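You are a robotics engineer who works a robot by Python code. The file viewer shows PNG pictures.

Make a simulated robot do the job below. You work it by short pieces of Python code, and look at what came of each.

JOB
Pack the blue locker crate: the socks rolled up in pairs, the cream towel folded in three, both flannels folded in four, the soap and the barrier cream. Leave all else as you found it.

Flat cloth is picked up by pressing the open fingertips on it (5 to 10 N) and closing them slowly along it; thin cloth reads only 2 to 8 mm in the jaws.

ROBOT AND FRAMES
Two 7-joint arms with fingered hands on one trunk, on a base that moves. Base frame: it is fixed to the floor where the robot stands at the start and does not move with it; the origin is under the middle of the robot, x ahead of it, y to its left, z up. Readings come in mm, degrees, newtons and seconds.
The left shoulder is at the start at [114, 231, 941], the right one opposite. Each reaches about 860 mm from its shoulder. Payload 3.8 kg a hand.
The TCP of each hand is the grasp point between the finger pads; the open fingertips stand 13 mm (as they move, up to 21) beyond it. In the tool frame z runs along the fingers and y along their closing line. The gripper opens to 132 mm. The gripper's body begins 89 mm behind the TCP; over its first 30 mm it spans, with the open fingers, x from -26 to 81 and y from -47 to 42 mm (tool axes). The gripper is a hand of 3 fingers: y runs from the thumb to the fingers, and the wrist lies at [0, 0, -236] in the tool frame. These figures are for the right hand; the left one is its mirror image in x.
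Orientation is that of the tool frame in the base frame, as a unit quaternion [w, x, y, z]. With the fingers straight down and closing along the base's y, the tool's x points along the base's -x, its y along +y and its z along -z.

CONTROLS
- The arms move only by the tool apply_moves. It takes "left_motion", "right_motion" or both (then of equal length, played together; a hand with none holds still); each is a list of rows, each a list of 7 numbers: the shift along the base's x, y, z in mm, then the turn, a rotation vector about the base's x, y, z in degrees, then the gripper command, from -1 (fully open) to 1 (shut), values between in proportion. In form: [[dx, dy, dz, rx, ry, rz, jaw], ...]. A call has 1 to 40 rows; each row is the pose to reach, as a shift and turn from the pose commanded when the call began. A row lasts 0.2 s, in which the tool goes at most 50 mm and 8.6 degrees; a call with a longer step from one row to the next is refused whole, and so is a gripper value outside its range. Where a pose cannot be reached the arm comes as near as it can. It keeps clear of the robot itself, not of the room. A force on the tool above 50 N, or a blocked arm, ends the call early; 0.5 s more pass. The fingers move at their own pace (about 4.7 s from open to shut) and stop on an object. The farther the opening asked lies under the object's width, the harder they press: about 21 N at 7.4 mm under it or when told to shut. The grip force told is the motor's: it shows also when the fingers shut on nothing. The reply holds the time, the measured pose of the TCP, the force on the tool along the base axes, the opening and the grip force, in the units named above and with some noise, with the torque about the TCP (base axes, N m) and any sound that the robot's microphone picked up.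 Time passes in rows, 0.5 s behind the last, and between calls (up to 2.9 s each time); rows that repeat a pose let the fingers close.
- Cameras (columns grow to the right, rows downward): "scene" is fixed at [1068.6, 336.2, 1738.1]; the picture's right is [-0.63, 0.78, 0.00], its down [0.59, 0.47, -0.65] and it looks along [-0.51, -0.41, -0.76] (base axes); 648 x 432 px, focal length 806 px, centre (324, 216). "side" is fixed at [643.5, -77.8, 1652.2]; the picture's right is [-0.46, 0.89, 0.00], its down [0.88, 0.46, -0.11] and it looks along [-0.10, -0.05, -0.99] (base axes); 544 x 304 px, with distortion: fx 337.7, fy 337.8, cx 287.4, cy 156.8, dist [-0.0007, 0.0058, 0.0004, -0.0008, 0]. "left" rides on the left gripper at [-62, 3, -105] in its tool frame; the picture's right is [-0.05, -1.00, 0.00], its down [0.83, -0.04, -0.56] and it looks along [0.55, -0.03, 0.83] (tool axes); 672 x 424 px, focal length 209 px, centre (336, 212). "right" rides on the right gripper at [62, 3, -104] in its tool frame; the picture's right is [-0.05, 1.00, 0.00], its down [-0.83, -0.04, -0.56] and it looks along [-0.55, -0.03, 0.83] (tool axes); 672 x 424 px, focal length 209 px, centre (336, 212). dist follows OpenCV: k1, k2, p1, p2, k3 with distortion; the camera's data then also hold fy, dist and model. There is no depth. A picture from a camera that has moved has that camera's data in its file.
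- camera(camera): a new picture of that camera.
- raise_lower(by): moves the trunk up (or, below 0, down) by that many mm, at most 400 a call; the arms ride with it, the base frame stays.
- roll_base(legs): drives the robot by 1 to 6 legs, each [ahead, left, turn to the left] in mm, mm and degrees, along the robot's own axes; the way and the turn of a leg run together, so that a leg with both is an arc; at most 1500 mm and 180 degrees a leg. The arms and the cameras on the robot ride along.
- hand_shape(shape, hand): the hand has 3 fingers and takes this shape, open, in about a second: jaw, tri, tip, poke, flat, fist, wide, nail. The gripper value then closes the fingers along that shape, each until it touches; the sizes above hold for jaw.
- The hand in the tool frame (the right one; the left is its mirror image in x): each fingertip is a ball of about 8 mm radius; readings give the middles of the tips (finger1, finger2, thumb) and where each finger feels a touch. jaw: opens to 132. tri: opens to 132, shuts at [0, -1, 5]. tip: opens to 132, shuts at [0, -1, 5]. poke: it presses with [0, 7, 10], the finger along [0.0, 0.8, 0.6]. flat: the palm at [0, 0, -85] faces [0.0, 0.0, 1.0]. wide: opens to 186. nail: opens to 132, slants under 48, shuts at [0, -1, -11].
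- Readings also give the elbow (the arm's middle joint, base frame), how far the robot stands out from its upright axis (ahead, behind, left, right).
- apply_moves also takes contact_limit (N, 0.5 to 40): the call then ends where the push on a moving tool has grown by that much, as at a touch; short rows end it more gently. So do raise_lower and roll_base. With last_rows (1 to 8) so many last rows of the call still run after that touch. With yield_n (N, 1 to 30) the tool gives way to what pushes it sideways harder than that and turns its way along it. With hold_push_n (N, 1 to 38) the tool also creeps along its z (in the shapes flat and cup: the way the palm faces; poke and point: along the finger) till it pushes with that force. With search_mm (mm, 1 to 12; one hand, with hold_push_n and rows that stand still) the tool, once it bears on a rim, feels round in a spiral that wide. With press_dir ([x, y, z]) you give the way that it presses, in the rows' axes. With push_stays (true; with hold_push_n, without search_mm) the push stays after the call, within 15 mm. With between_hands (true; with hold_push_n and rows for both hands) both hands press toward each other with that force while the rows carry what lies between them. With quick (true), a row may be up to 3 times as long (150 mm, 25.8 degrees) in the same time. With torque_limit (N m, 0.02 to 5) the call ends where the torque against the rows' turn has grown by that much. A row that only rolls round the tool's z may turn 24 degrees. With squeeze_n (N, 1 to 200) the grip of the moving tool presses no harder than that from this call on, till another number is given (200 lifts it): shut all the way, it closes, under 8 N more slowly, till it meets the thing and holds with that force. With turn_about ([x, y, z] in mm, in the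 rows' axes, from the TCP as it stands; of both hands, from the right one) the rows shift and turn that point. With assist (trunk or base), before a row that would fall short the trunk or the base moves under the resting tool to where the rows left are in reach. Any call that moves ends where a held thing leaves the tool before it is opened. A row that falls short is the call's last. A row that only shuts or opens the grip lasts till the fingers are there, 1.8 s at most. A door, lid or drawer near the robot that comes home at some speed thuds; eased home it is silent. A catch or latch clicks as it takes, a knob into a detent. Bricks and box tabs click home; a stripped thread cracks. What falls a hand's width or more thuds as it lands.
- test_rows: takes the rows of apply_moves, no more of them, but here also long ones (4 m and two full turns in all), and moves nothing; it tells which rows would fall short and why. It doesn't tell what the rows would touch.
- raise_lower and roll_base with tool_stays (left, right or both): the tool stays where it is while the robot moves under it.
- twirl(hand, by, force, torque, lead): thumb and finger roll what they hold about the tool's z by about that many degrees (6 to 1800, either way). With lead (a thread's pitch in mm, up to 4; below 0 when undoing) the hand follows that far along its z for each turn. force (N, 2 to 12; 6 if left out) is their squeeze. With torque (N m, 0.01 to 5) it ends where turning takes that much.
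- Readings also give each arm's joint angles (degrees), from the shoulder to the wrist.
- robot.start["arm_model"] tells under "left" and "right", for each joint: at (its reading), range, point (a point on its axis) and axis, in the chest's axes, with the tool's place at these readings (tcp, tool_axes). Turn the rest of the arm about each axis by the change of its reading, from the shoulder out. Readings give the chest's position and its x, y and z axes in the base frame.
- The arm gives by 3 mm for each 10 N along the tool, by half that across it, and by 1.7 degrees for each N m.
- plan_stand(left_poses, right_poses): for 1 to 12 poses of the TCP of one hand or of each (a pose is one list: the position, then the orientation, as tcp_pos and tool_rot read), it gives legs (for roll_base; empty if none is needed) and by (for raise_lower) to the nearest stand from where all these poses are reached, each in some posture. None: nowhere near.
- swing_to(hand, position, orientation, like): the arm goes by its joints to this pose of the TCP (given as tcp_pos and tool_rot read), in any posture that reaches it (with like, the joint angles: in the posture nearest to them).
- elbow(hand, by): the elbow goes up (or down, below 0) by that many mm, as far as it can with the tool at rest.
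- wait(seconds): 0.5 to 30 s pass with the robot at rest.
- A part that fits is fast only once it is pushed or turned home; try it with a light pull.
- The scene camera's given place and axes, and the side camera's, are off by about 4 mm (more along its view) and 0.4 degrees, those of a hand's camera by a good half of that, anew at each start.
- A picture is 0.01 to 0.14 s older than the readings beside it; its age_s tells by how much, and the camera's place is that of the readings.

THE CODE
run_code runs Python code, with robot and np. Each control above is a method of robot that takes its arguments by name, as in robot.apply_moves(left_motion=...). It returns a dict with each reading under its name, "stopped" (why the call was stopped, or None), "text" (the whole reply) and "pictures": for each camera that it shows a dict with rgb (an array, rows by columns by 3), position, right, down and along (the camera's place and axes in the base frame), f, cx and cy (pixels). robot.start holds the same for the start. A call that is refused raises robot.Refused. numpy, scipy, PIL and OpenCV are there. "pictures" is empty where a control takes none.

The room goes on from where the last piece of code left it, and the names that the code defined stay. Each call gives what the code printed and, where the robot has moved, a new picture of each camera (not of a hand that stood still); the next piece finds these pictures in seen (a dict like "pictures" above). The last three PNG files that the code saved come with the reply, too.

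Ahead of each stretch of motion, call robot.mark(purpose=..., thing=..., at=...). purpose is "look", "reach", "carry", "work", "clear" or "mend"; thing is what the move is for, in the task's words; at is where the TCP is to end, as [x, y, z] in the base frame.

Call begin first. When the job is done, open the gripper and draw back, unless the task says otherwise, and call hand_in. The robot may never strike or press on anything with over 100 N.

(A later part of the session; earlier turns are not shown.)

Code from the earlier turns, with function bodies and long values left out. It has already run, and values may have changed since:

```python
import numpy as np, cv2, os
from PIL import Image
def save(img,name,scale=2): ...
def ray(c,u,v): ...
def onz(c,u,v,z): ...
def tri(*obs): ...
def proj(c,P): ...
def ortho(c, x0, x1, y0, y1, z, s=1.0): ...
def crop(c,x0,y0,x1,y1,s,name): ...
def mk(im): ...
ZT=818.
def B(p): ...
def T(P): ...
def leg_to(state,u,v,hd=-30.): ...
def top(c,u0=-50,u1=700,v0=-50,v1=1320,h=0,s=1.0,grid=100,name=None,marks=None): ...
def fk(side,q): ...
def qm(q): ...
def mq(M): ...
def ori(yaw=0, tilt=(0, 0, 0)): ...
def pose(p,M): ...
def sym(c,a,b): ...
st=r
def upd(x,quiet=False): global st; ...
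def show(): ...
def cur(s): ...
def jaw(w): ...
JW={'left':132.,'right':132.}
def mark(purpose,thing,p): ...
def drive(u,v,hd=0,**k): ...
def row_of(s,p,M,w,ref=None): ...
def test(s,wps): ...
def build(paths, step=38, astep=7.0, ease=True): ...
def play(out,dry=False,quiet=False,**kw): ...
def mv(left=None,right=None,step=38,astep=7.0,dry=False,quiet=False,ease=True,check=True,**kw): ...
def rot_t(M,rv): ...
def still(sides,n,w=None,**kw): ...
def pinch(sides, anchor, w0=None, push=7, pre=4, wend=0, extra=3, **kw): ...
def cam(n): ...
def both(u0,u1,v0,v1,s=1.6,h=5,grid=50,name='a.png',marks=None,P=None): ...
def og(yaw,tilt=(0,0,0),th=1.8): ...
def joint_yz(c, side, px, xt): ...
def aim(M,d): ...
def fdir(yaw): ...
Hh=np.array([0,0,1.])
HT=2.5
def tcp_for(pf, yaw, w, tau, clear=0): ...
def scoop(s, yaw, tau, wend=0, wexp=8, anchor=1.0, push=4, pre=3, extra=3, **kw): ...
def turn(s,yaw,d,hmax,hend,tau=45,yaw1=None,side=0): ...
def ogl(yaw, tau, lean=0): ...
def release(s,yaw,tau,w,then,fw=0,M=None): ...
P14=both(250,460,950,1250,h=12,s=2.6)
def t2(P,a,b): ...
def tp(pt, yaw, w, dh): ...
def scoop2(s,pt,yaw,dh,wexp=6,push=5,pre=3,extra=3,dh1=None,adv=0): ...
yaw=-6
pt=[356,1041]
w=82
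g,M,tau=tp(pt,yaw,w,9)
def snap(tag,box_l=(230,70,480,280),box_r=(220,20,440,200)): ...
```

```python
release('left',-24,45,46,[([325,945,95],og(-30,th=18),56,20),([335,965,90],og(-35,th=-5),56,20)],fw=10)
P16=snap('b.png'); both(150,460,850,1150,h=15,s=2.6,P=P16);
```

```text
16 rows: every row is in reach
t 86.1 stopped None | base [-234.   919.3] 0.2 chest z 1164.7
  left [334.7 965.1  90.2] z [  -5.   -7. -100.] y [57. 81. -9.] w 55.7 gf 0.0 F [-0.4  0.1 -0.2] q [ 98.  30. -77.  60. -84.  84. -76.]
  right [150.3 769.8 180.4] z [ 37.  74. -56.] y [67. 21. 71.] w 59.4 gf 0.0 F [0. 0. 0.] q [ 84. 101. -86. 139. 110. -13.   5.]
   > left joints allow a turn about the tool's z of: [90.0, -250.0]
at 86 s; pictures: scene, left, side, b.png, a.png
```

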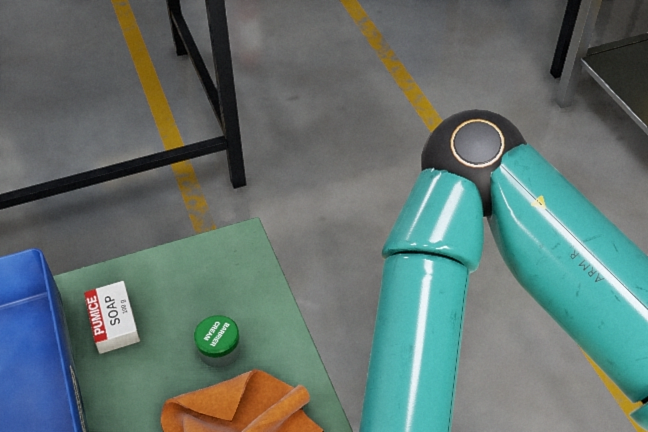

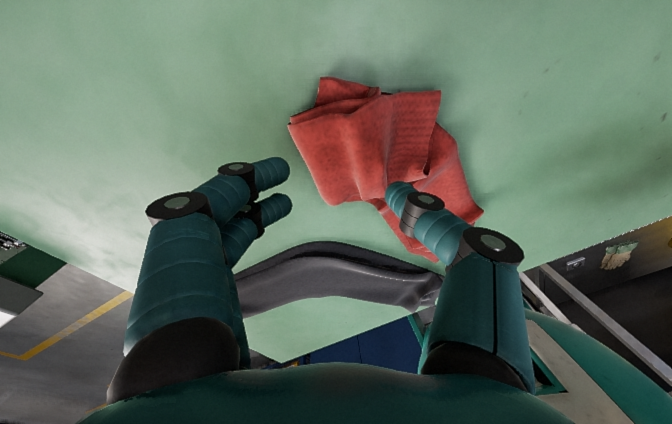

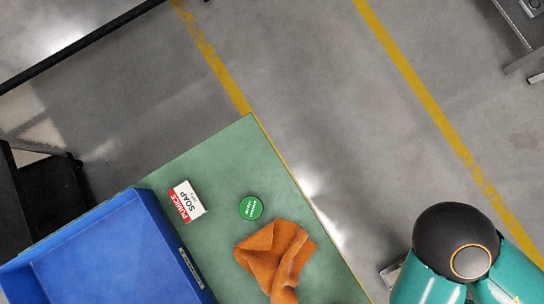

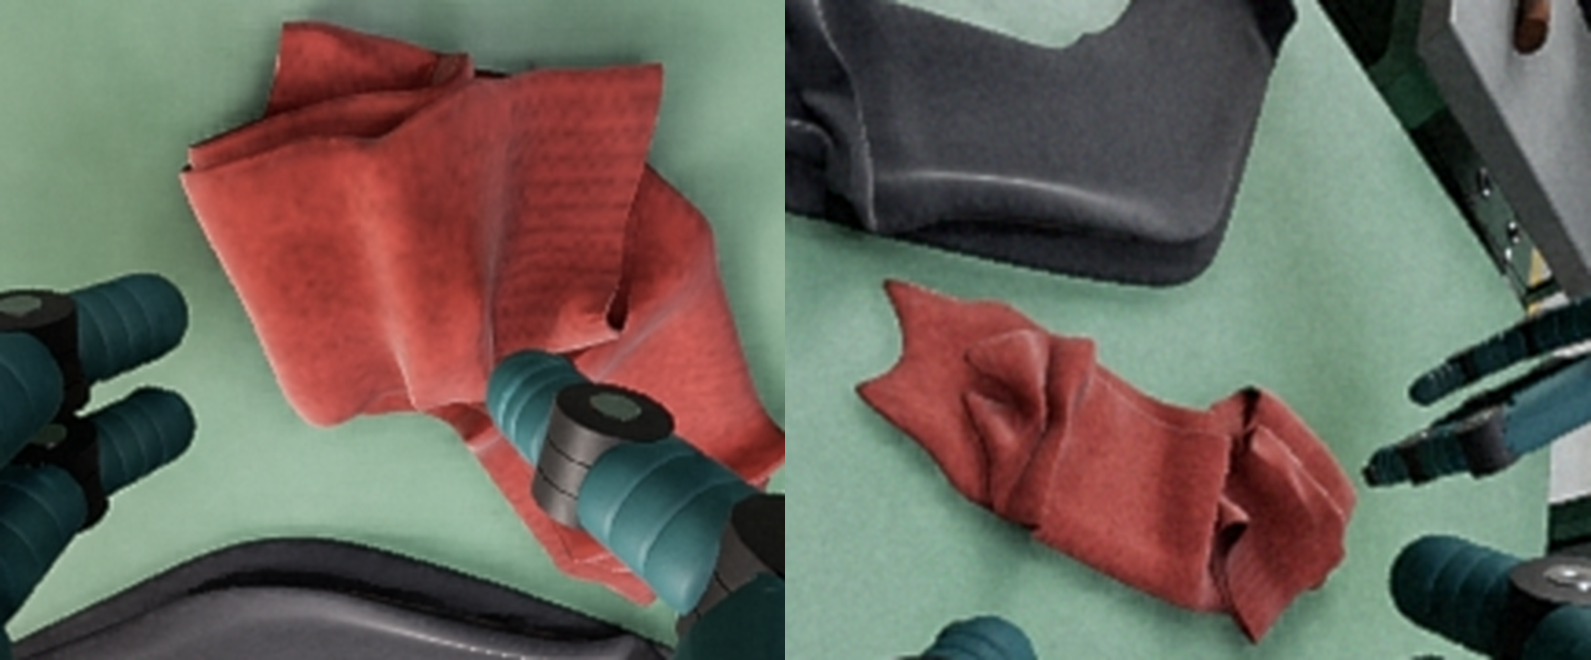

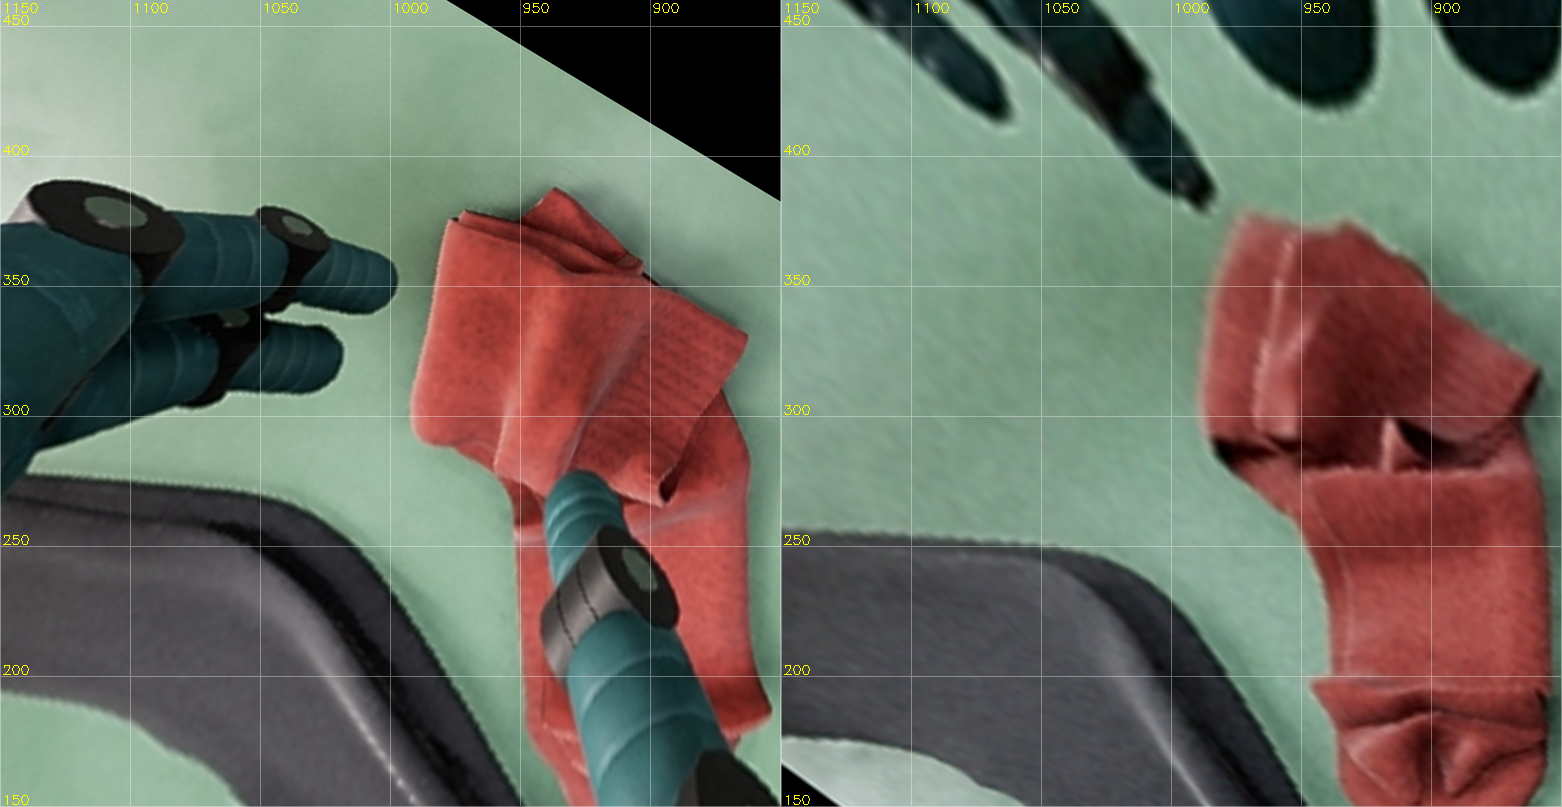

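```python
mark('work','the red socks (roll)',[275,918,40])
yaw=-14; pt=[326,944]; w=44
g,M,tau=tp(pt,yaw,w,10); print(g,tau)
mv(left=[(g+Hh*32,M,w,16),(g+Hh*5,M,w,13)],quiet=True)
scoop2('left',pt,yaw,10,extra=4)
P17=snap('b.png')
```

```text
[333.4 973.5  19.9] -8.448152636598815
7 rows: every row is in reach
t 91.1 stopped None | base [-234.   919.3] 0.2 chest z 1164.7
  left [328.3 955.6  19.9] z [-10. -39. -91.] y [ 22.  89. -41.] w 4.9 gf 20.7 F [ 0.2 -0.2  3.2] q [ 84.  33. -70.  59. -78.  71. -66.]
  right [150.3 769.9 180.3] z [ 37.  74. -56.] y [67. 21. 71.] w 59.4 gf 0.1 F [ 0.  -0.1  0. ] q [ 84. 101. -86. 139. 110. -13.   5.]
   > left joints allow a turn about the tool's z of: [100.0, -240.0]
[[-12.6, 7.4, 5.4], [12.5, 6.2, 4.7], [0.4, -17.9, 5.8]]
at 91 s; pictures: scene, left, side, b.png
```

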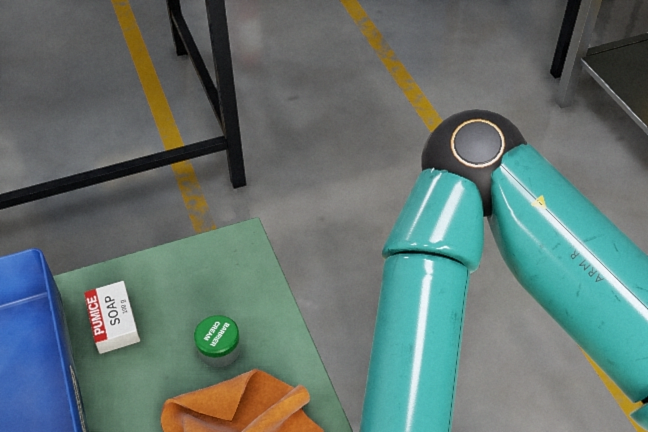

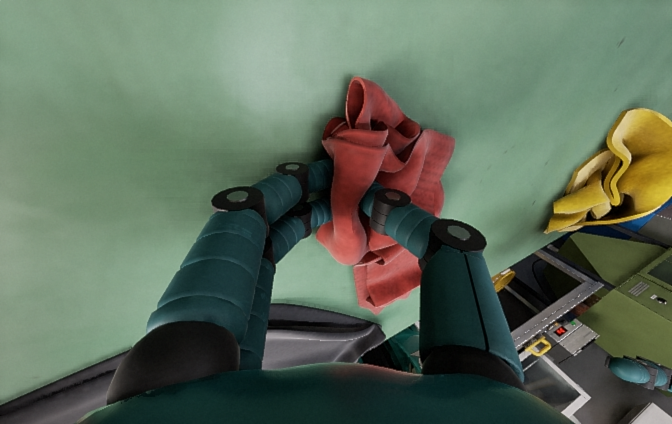

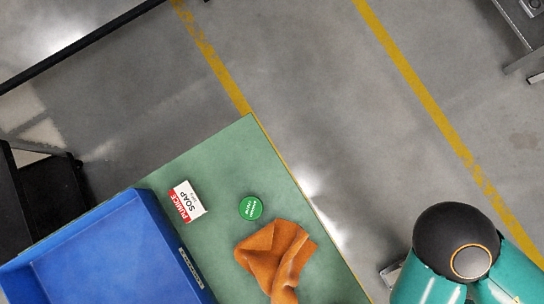

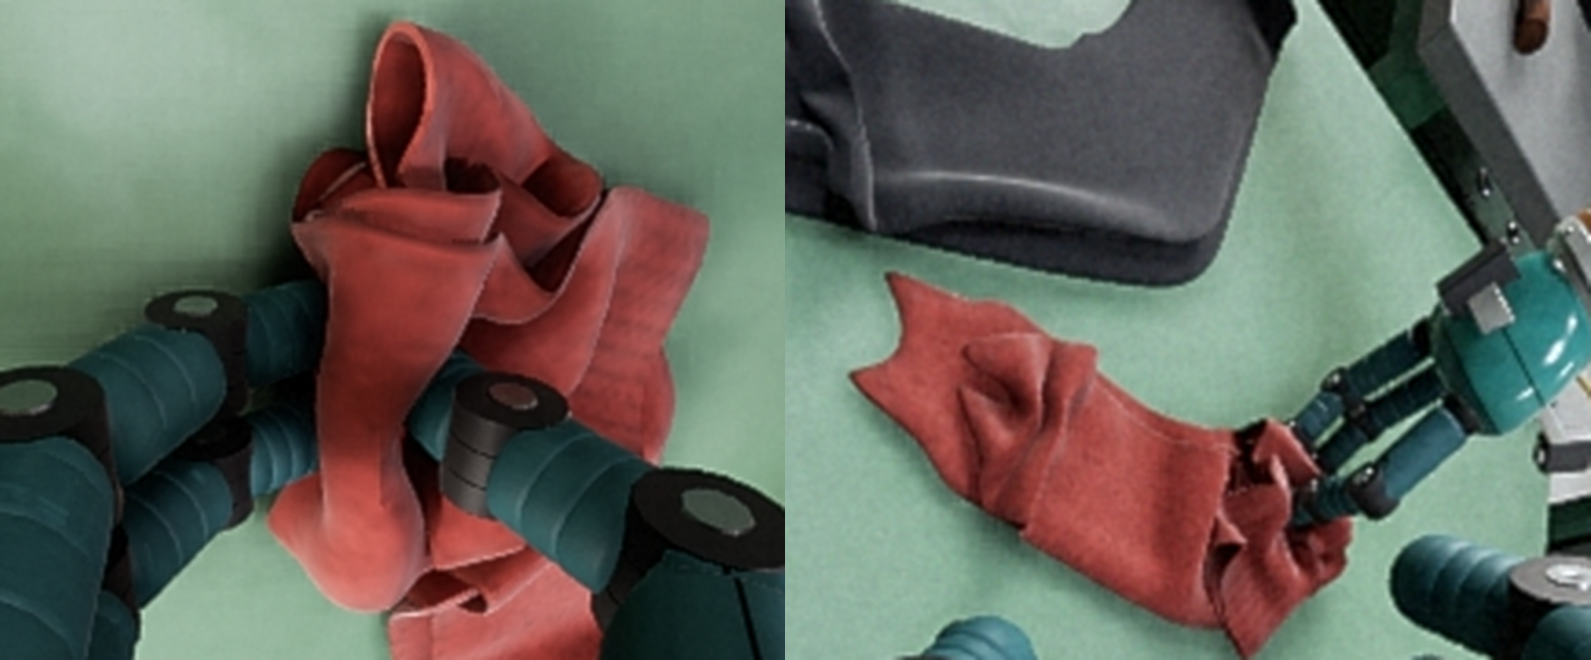

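```python
mv(left=[([331,951,44],og(-22,th=-10),0,10),([314,926,60],og(-50,th=16),0,16),([276,907,41],og(-78,th=43),0,16)])
P18=snap('c.png')
release('left',-78,43,46,[([255,905,100],og(-82,th=18),56,20),([280,905,95],og(-85,th=-5),56,20)],fw=6)
P19=snap('b.png'); both(100,400,780,1050,h=18,s=2.6,P=P19);
```

```text
15 rows: every row is in reach
t 97.9 stopped None | base [-234.   919.3] 0.2 chest z 1164.7
  left [276.5 907.2  39.7] z [ 67.  14. -73.] y [71. 15. 68.] w 5.2 gf 21.4 F [-0.   0.2  0.5] q [ 105.   22. -103.  100. -132.   82.  -54.]
  right [150.2 770.  180.3] z [ 37.  74. -56.] y [67. 21. 71.] w 59.4 gf 0.0 F [-0.1 -0.4  0. ] q [ 84. 101. -86. 139. 110. -13.   5.]
   > left joints allow a turn about the tool's z of: [140.0, -260.0]
15 rows: every row is in reach
t 102.4 stopped None | base [-234.   919.4] 0.2 chest z 1164.7
  left [279.4 904.9  95.6] z [  -9.   -1. -100.] y [99.  9. -9.] w 56.3 gf 0.1 F [-0.4  0.1  0.1] q [ 104.   25.  -84.   66.  -79.   84. -115.]
  right [150.1 770.  180.7] z [ 37.  74. -57.] y [67. 21. 71.] w 59.4 gf 0.1 F [ 0.  -0.1 -0.1] q [ 84. 101. -86. 139. 110. -13.   5.]
   > left joints allow a turn about the tool's z of: [50.0, -310.0]
at 102 s; pictures: scene, left, side, c.png, b.png, a.png
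```

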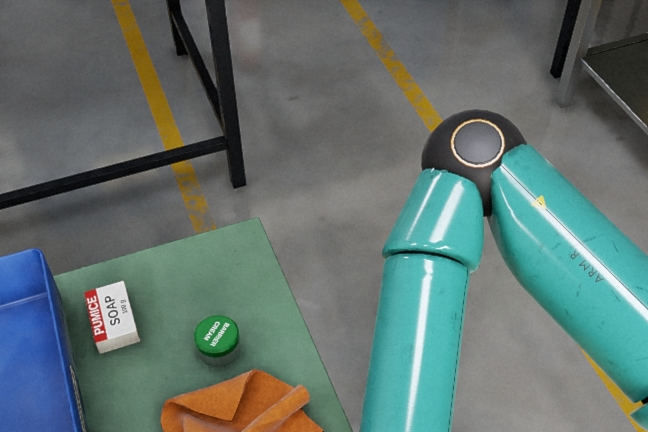

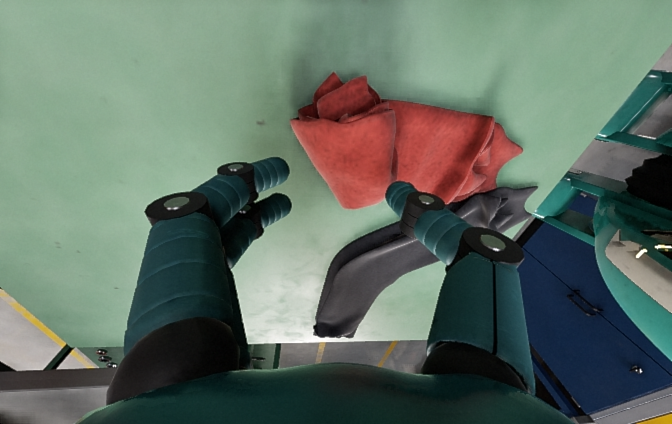

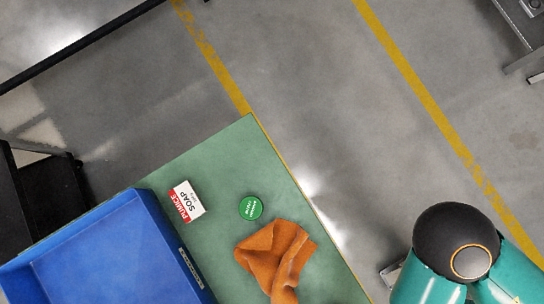

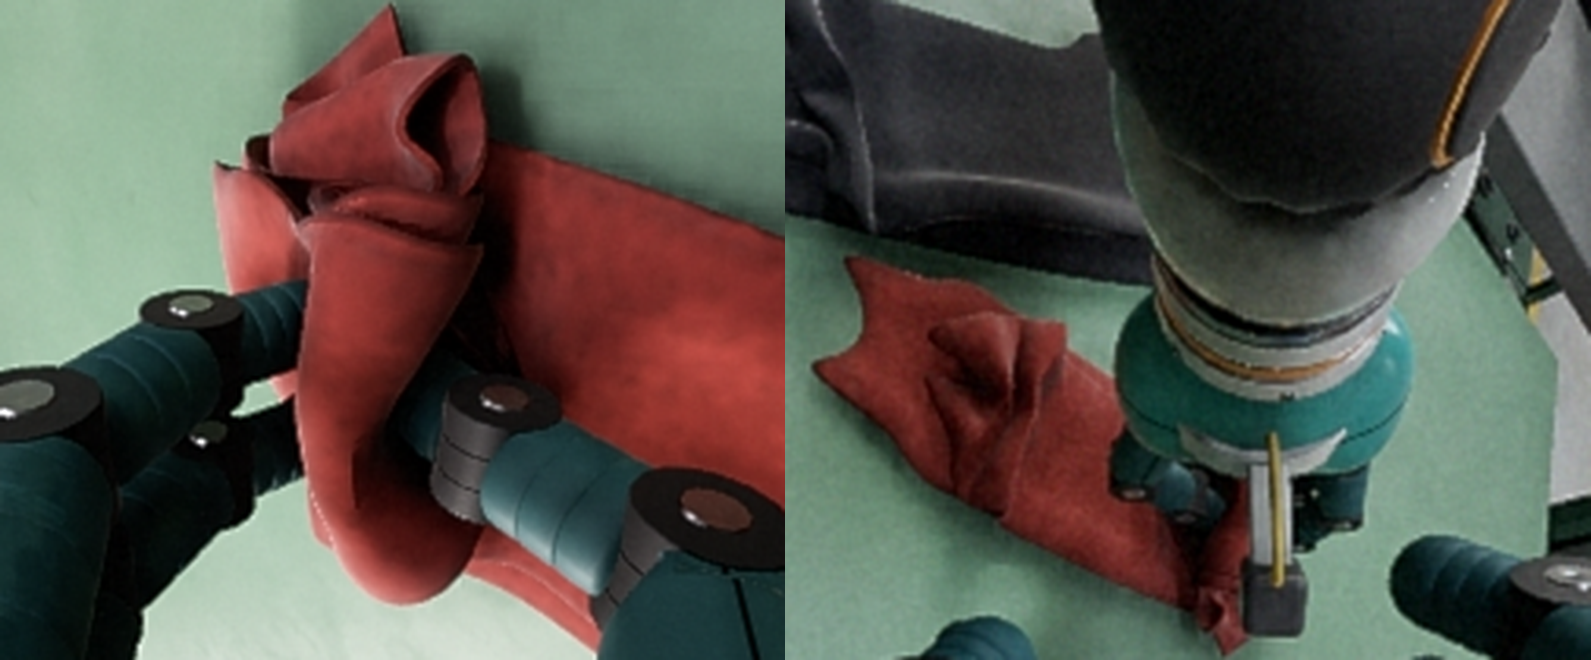

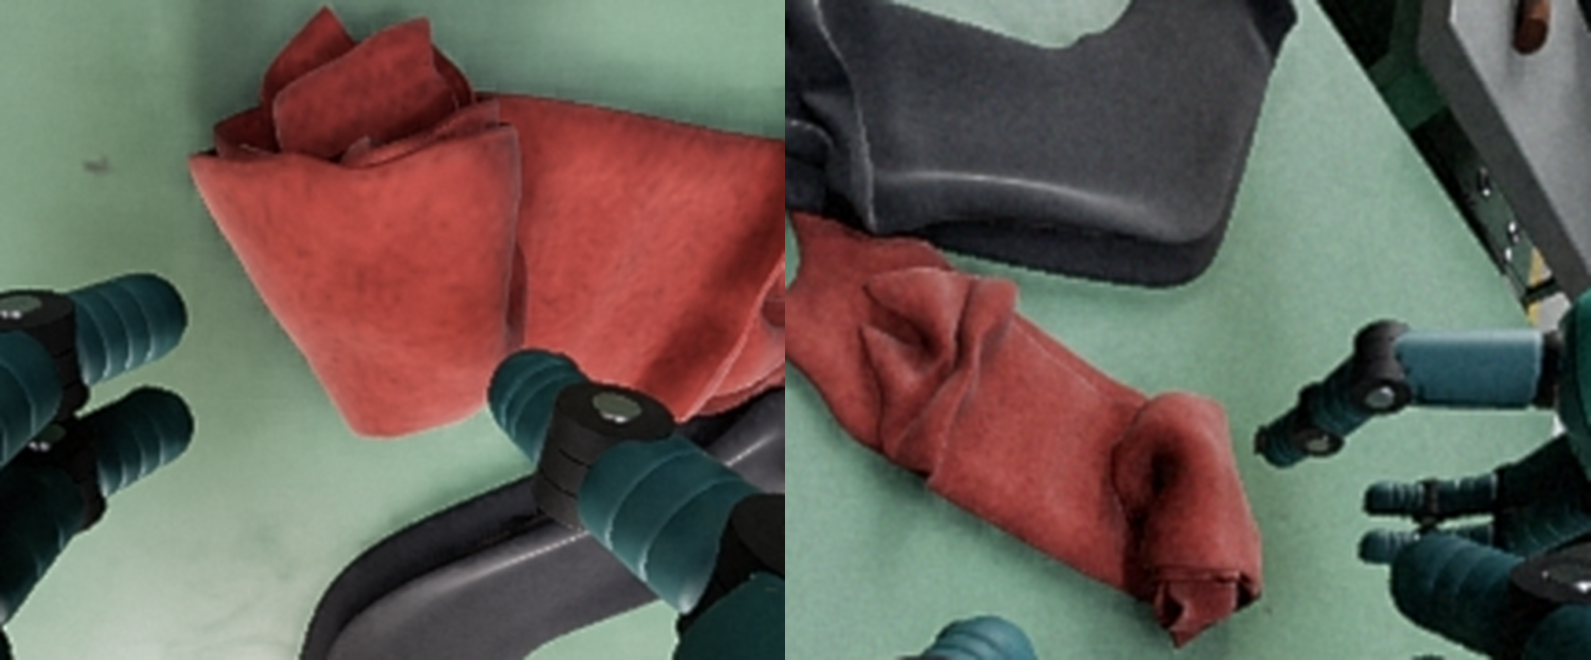

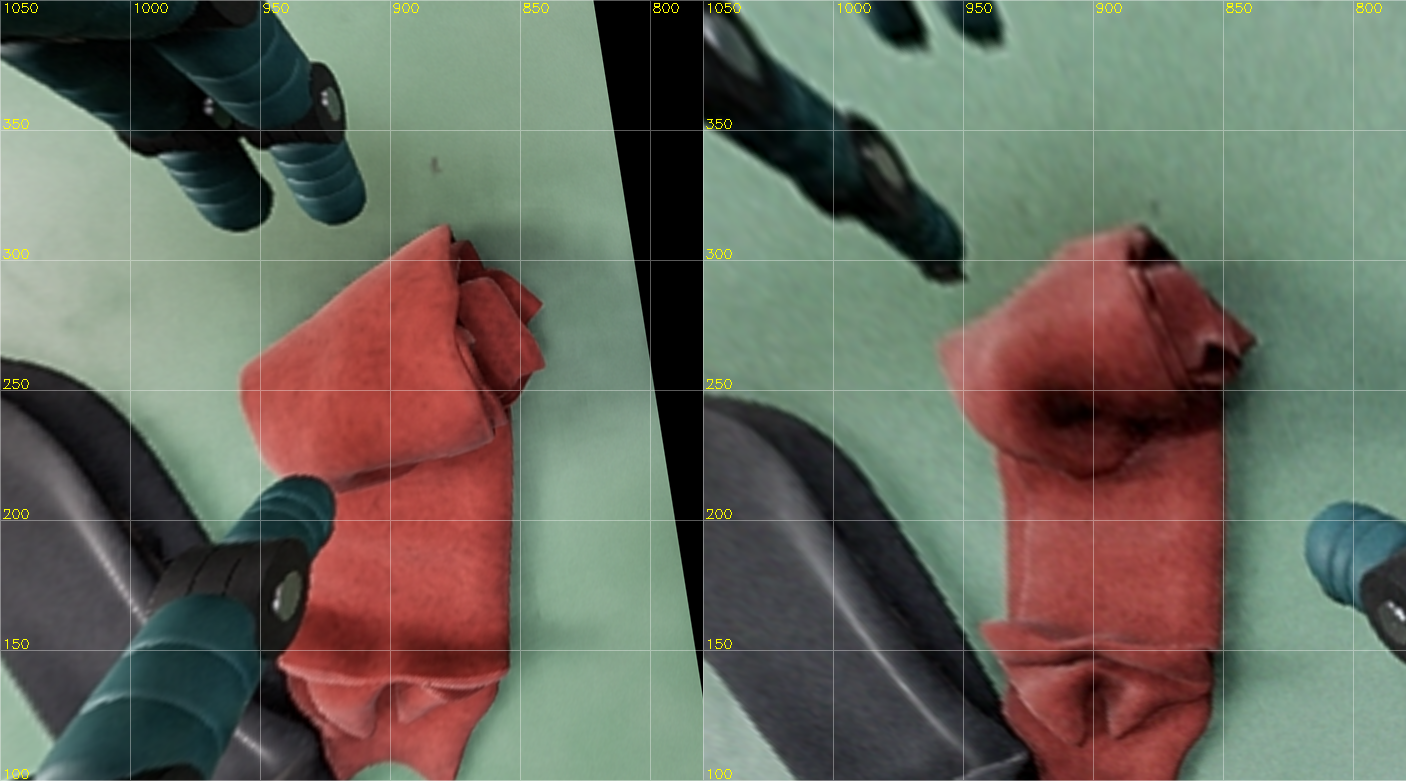

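```python
mark('work','the red socks (roll)',[305,885,43])
yaw=-72; pt=[247,899]; w=50
g,M,tau=tp(pt,yaw,w,14); print(g,tau)
mv(left=[(g+Hh*35,M,w,16),(g+Hh*5,M,w,13)],quiet=True)
scoop2('left',pt,yaw,13,extra=4,wexp=10)
P20=snap('c.png')
p,_=cur('left')
if st['left_width']>2:
    mv(left=[(p+[25,-4,12],og(-76,th=-22),0,16),(p+[112,-16,22],og(-82,th=-12),0,24),(p+[92,-18,44],og(-86,th=14),0,14),(p+[48,-19,24],og(-90,th=43),0,16)])
    P21=snap('b.png')
```

```text
[278.7 909.3  21.8] -11.204948281618943
6 rows: every row is in reach
t 107.5 stopped None | base [-234.   919.3] 0.2 chest z 1164.6
  left [260.5 903.5  23.9] z [-45. -15. -88.] y [ 84.  28. -47.] w 9.6 gf 21.3 F [-0.3 -0.1  4.2] q [  94.   12.  -80.   31.  -68.   94. -126.]
  right [150.  769.8 180.4] z [ 37.  74. -56.] y [67. 21. 71.] w 59.4 gf 0.1 F [-0.2 -0.1 -0.2] q [ 84. 101. -86. 139. 110. -13.   5.]
   > left joints allow a turn about the tool's z of: [40.0, -300.0]
[[-12.0, 4.3, 4.9], [12.7, 3.2, 5.1], [-0.1, -21.3, 4.0]]
15 rows: left hand would fall short: row 3, 4, 5, 6, 7 (row 3: the arm is stretched; short by 11.0 mm and 2.0 degrees; another posture of the arm reaches the last pose; with assist the robot looks for a place from which the rows are in reach)
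Traceback (most recent call last):
  File "code46", line 10, in <module>
    mv(left=[(p+[25,-4,12],og(-76,th=-22),0,16),(p+[112,-16,22],og(-82,th=-12),0,24),(p+[92,-18,44],og(-86,th=14),0,14),(p+[48,-19,24],og(-90,th=43),0,16)])
    ~~^^^^^^^^^^^^^^^^^^^^^^^^^^^^^^^^^^^^^^^^^^^^^^^^^^^^^^^^^^^^^^^^^^^^^^^^^^^^^^^^^^^^^^^^^^^^^^^^^^^^^^^^^^^^^^^^^^^^^^^^^^^^^^^^^^^^^^^^^^^^^^^^^^^^^^
  File "code14", line 53, in mv
    if check and not play(out,dry=True): raise RuntimeError('short')
                                         ^^^^^^^^^^^^^^^^^^^^^^^^^^^
RuntimeError: short
at 108 s; pictures: scene, left, side, c.png
```

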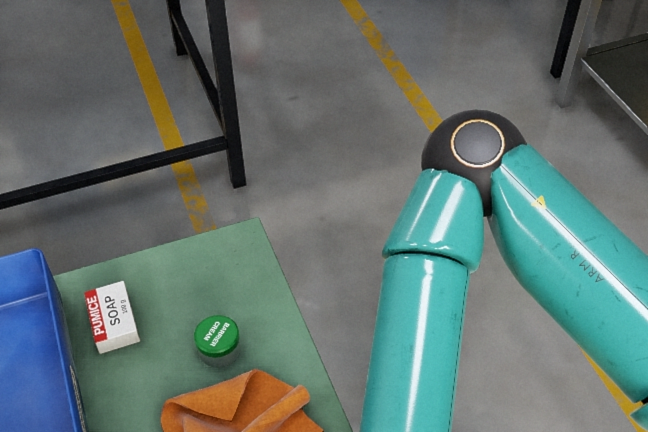

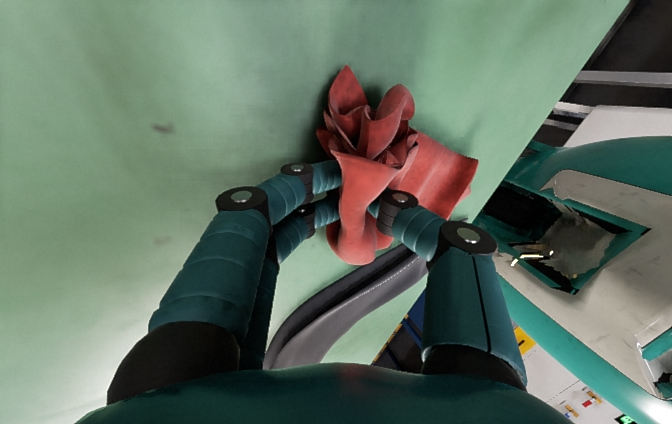

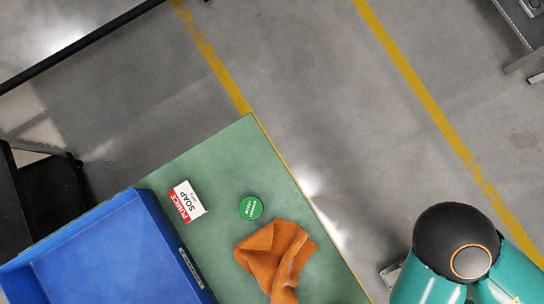

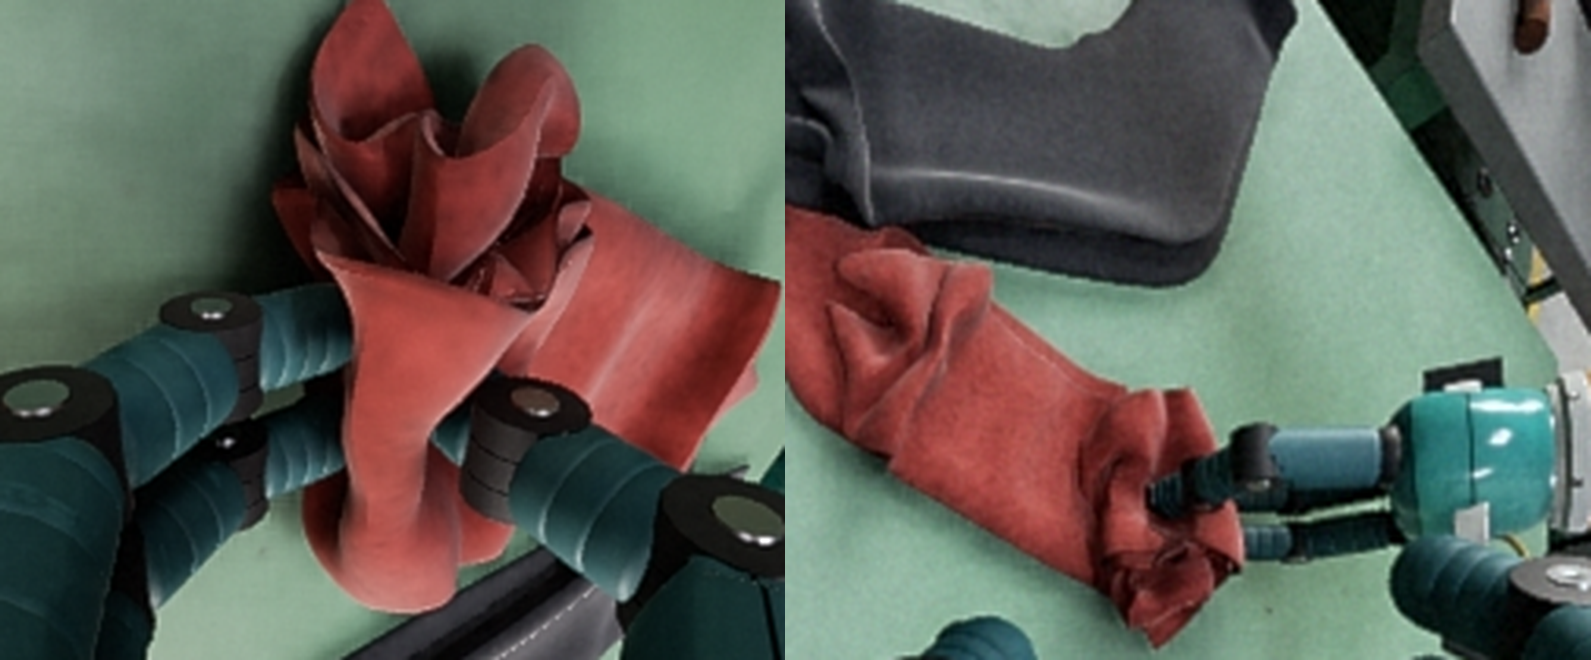

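```python
p,_=cur('left')
mv(left=[(p+[10,-2,13],og(-76,th=-14),0,12),(p+[62,-8,24],og(-82,th=2),0,20),(p+[44,-10,42],og(-86,th=22),0,14),(p+[4,-11,23],og(-90,th=43),0,16)])
P21=snap('c.png')
release('left',-90,43,50,[([240,892,105],og(-90,th=18),60,20),([262,892,100],og(-90,th=-5),60,20)],fw=4)
P22=snap('b.png'); both(80,380,780,1050,h=18,s=2.6,P=P22);
```

```text
12 rows: every row is in reach
t 111.4 stopped None | base [-233.9  919.3] 0.2 chest z 1164.6
  left [264.2 892.4  45.8] z [ 68.   0. -73.] y [73. -1. 68.] w 7.8 gf 20.9 F [0.  0.  0.7] q [ 106.   25. -104.  106. -137.   76.  -60.]
  right [150.3 770.1 180.4] z [ 37.  74. -56.] y [67. 21. 71.] w 59.4 gf 0.0 F [ 0.1 -0.3 -0.2] q [ 84. 101. -86. 139. 110. -13.   5.]
   > left joints allow a turn about the tool's z of: [150.0, -270.0]
16 rows: every row is in reach
t 115.1 stopped None | base [-233.9  919.3] 0.2 chest z 1164.6
  left [262.3 892.1 100.2] z [  -9.   -0. -100.] y [100.  -0.  -9.] w 60.0 gf 0.1 F [-0.4 -0.   0.1] q [ 106.   25.  -86.   69.  -77.   83. -116.]
  right [150.5 769.9 180.5] z [ 37.  74. -56.] y [67. 21. 71.] w 59.4 gf 0.1 F [ 0.5 -0.3 -0.3] q [ 84. 101. -86. 139. 110. -13.   5.]
   > left joints allow a turn about the tool's z of: [50.0, -320.0]
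at 115 s; pictures: scene, left, side, c.png, b.png, a.png
```

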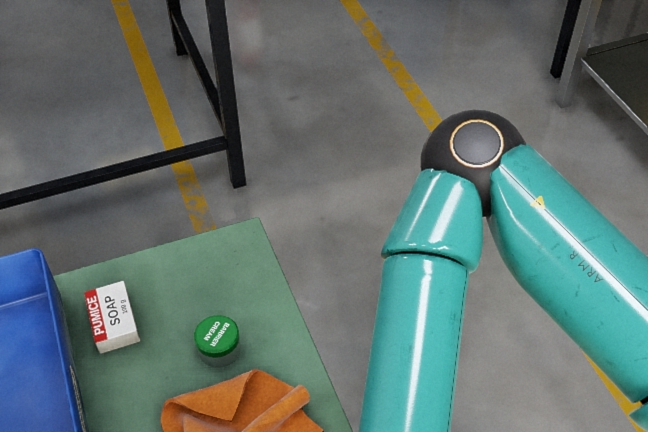

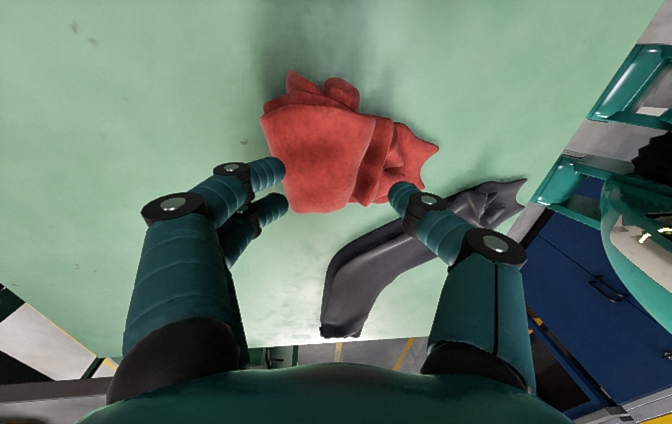

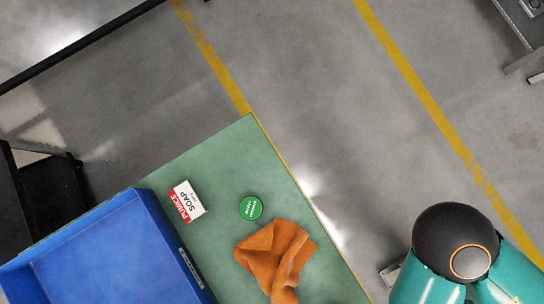

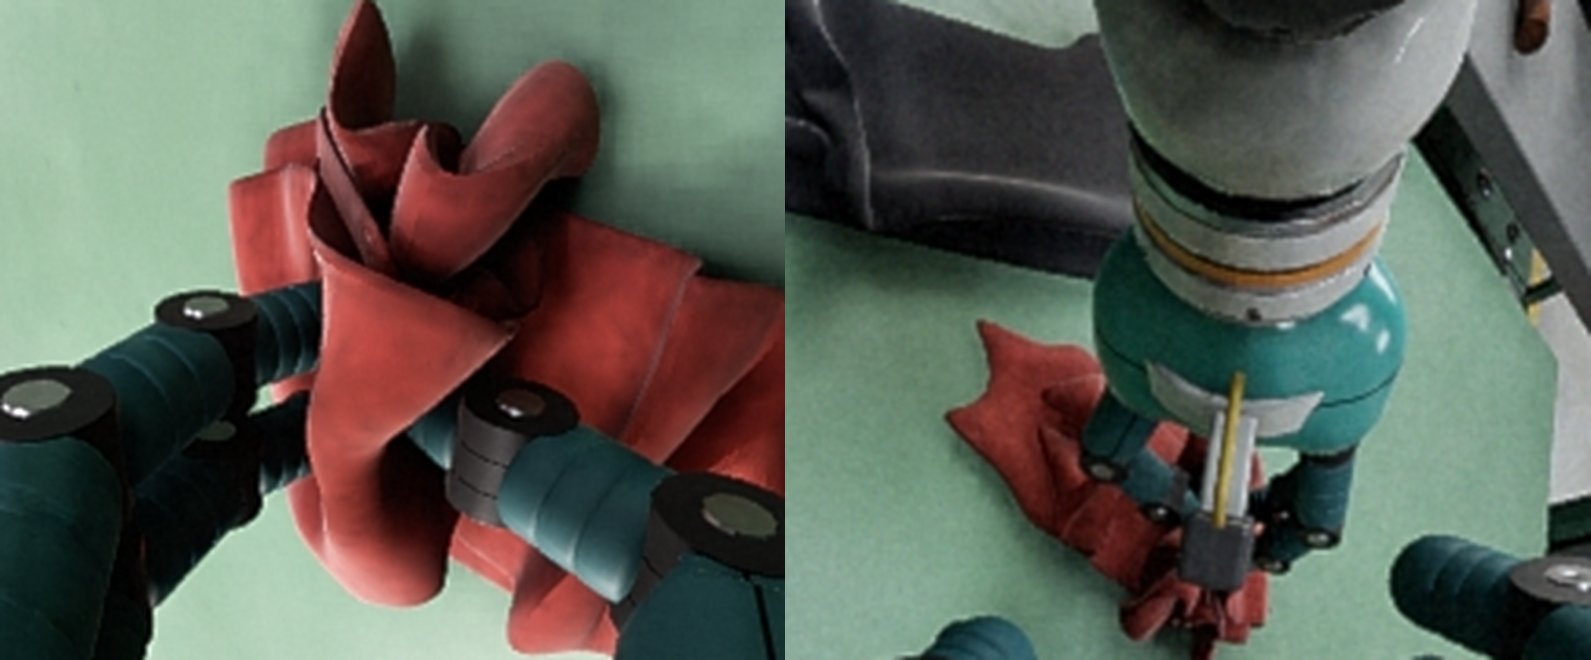

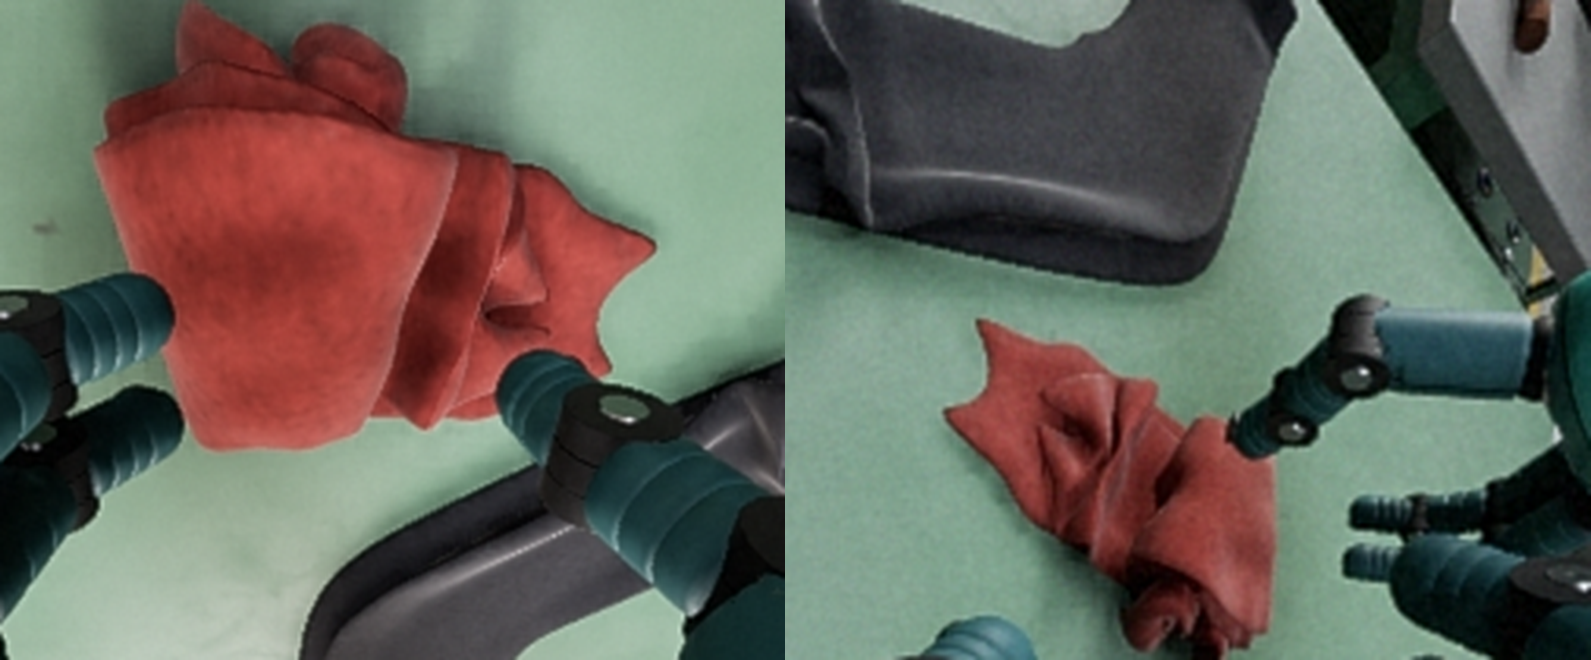

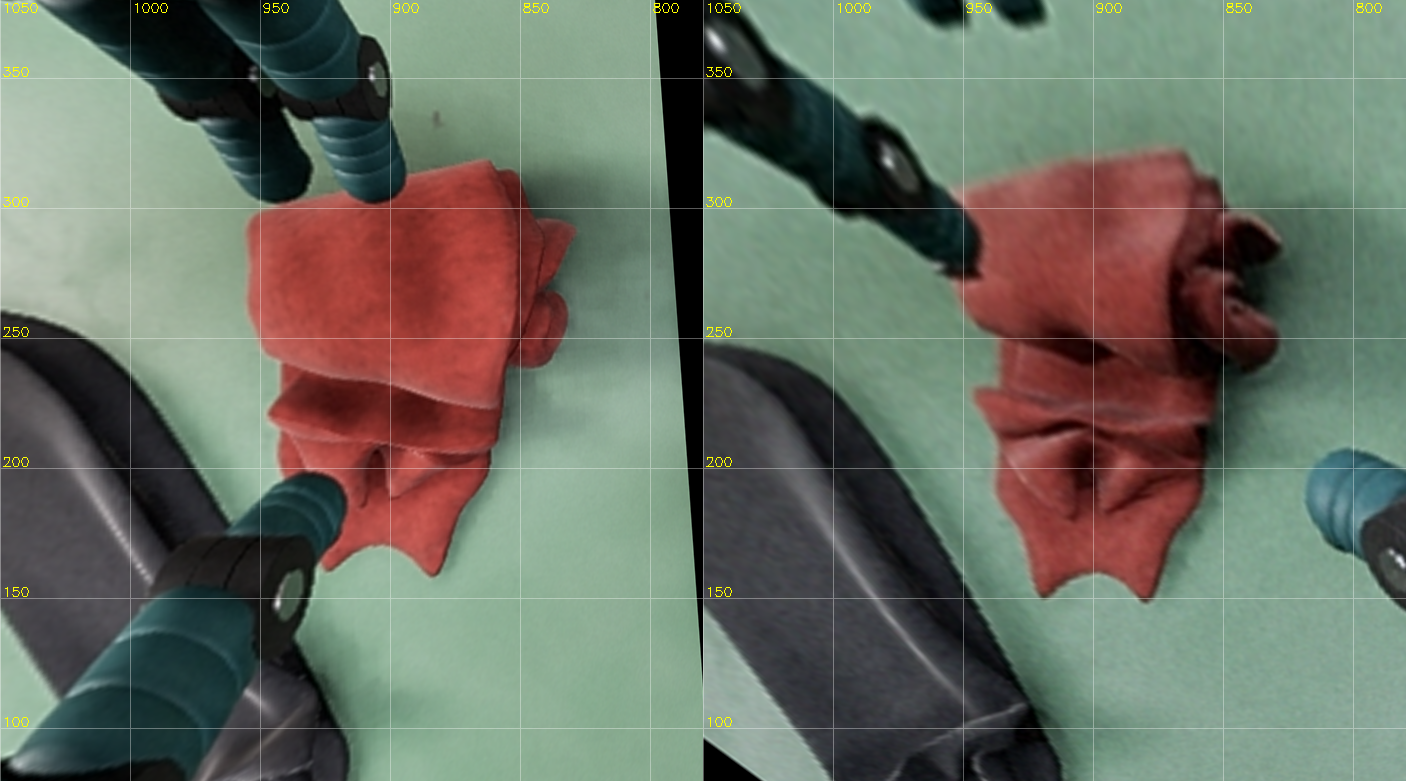

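```python
mark('work','the red socks (last turn)',[255,892,46])
yaw=-84; pt=[255,896]; w=54
g,M,tau=tp(pt,yaw,w,14); print(g,tau)
mv(left=[(g+Hh*38,M,w,16),(g+Hh*6,M,w,13)],quiet=True)
scoop2('left',pt,yaw,13,extra=4,wexp=12,adv=6)
P23=snap('c.png')
```

```text
[290.1 899.7  21.8] -10.554745669734077
7 rows: every row is in reach
t 120.3 stopped None | base [-234.   919.3] 0.2 chest z 1164.6
  left [262.7 897.   20.6] z [-43.  -4. -90.] y [ 90.  10. -43.] w 7.8 gf 11.3 F [ 0.4 -0.   2. ] q [  97.    2.  -84.   17.  -69.   98. -142.]
  right [150.2 770.  180.3] z [ 37.  74. -56.] y [67. 21. 71.] w 59.4 gf 0.0 F [ 0.1 -0.2  0. ] q [ 84. 101. -86. 139. 110. -13.   5.]
   > left hand out of reach, approached as far as the arm can: row 15 (row 15: the arm is stretched; short by 0.0 mm and 0.0 degrees)
   > left joints allow a turn about the tool's z of: [10.0, 0.0]
[[-12.4, 6.8, 7.3], [12.1, 5.1, 7.6], [-0.1, -28.3, 6.5]]
at 121 s; pictures: scene, left, side, c.png
```

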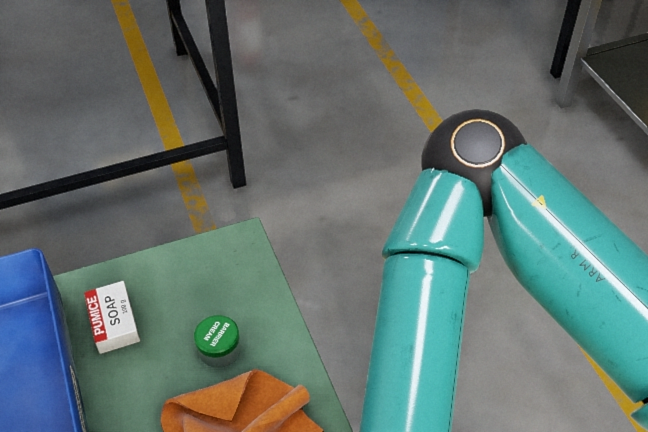

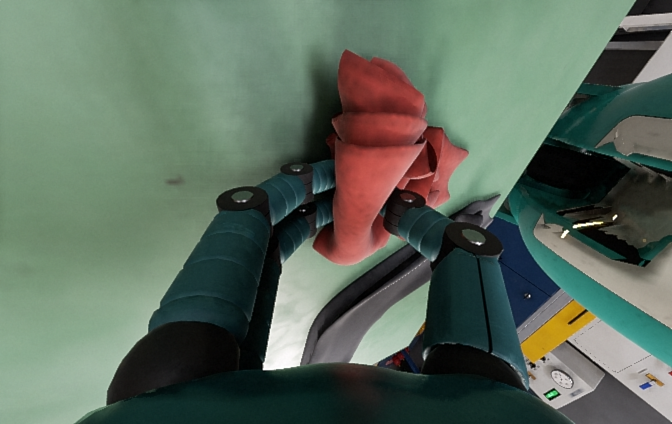

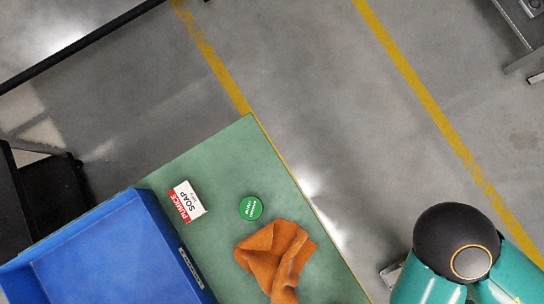

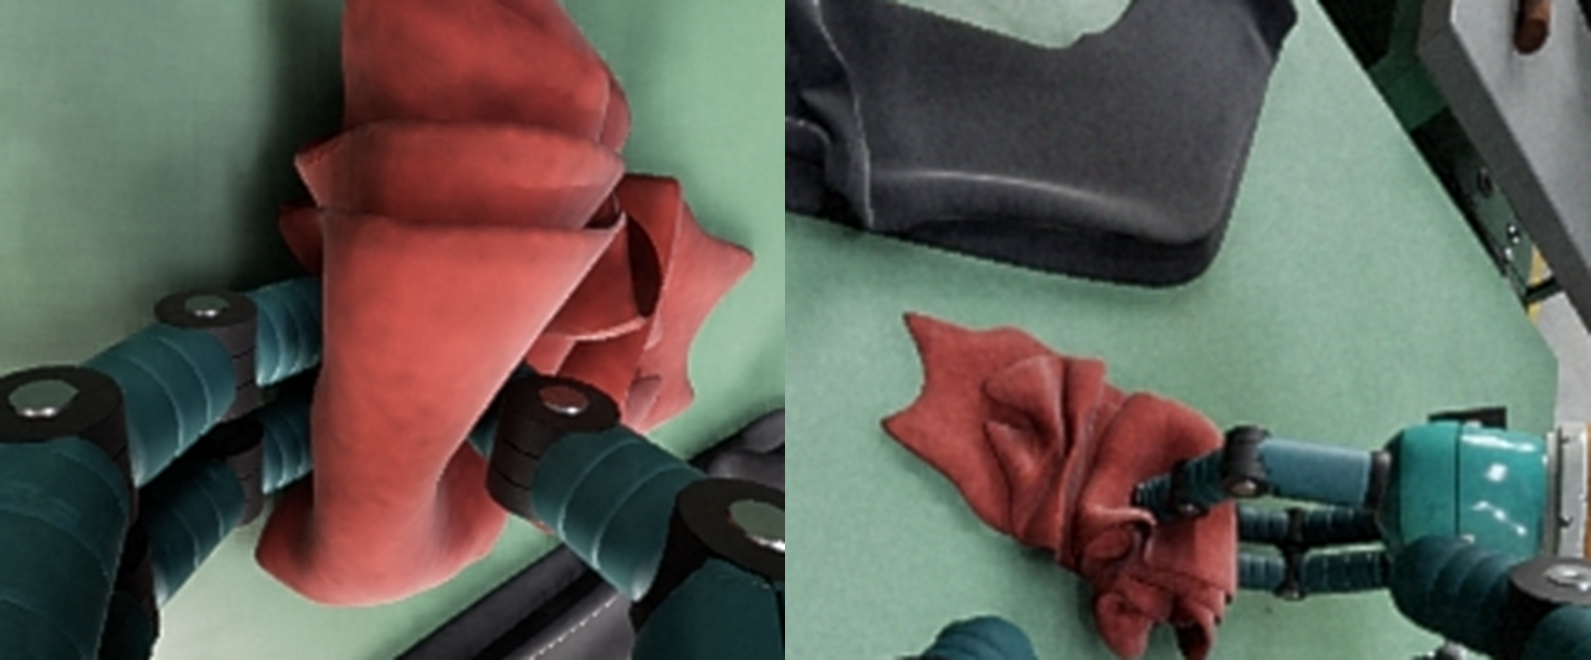

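```python
p,_=cur('left')
mv(left=[(p+[4,-2,15],og(-85,th=-12),0,12),(p+[58,-8,28],og(-87,th=3),0,20),(p+[38,-10,46],og(-88,th=23),0,14),(p+[-8,-11,27],og(-90,th=44),0,16)])
P24=snap('c.png')
release('left',-90,44,54,[([230,895,112],og(-80,th=18),60,20),([245,905,115],og(-70,th=0),60,20)],fw=4)
P25=snap('b.png'); both(80,380,780,1050,h=20,s=2.6,P=P25);
```

```text
12 rows: every row is in reach
t 123.7 stopped None | base [-233.9  919.3] 0.2 chest z 1164.6
  left [256.1 886.   46.7] z [ 69.  -0. -72.] y [72.  0. 69.] w 9.3 gf 20.8 F [ 0.3 -0.1  0.4] q [ 110.   22. -108.  107. -136.   75.  -55.]
  right [150.3 770.  180.4] z [ 37.  74. -56.] y [67. 21. 71.] w 59.4 gf 0.1 F [0. 0. 0.] q [ 84. 101. -86. 139. 110. -13.   5.]
   > left joints allow a turn about the tool's z of: [160.0, -260.0]
17 rows: every row is in reach
t 128.4 stopped None | base [-233.9  919.3] 0.2 chest z 1164.6
  left [244.9 905.1 114.6] z [  -1.   -0. -100.] y [94. 34. -1.] w 59.7 gf 0.1 F [-0.5  0.1  0. ] q [108.  31. -88.  83. -79.  78. -88.]
  right [150.3 770.  180.3] z [ 37.  74. -56.] y [67. 21. 71.] w 59.4 gf 0.0 F [-0.2 -0.1  0. ] q [ 84. 101. -86. 139. 110. -13.   5.]
   > left joints allow a turn about the tool's z of: [80.0, -290.0]
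at 128 s; pictures: scene, left, side, c.png, b.png, a.png
```

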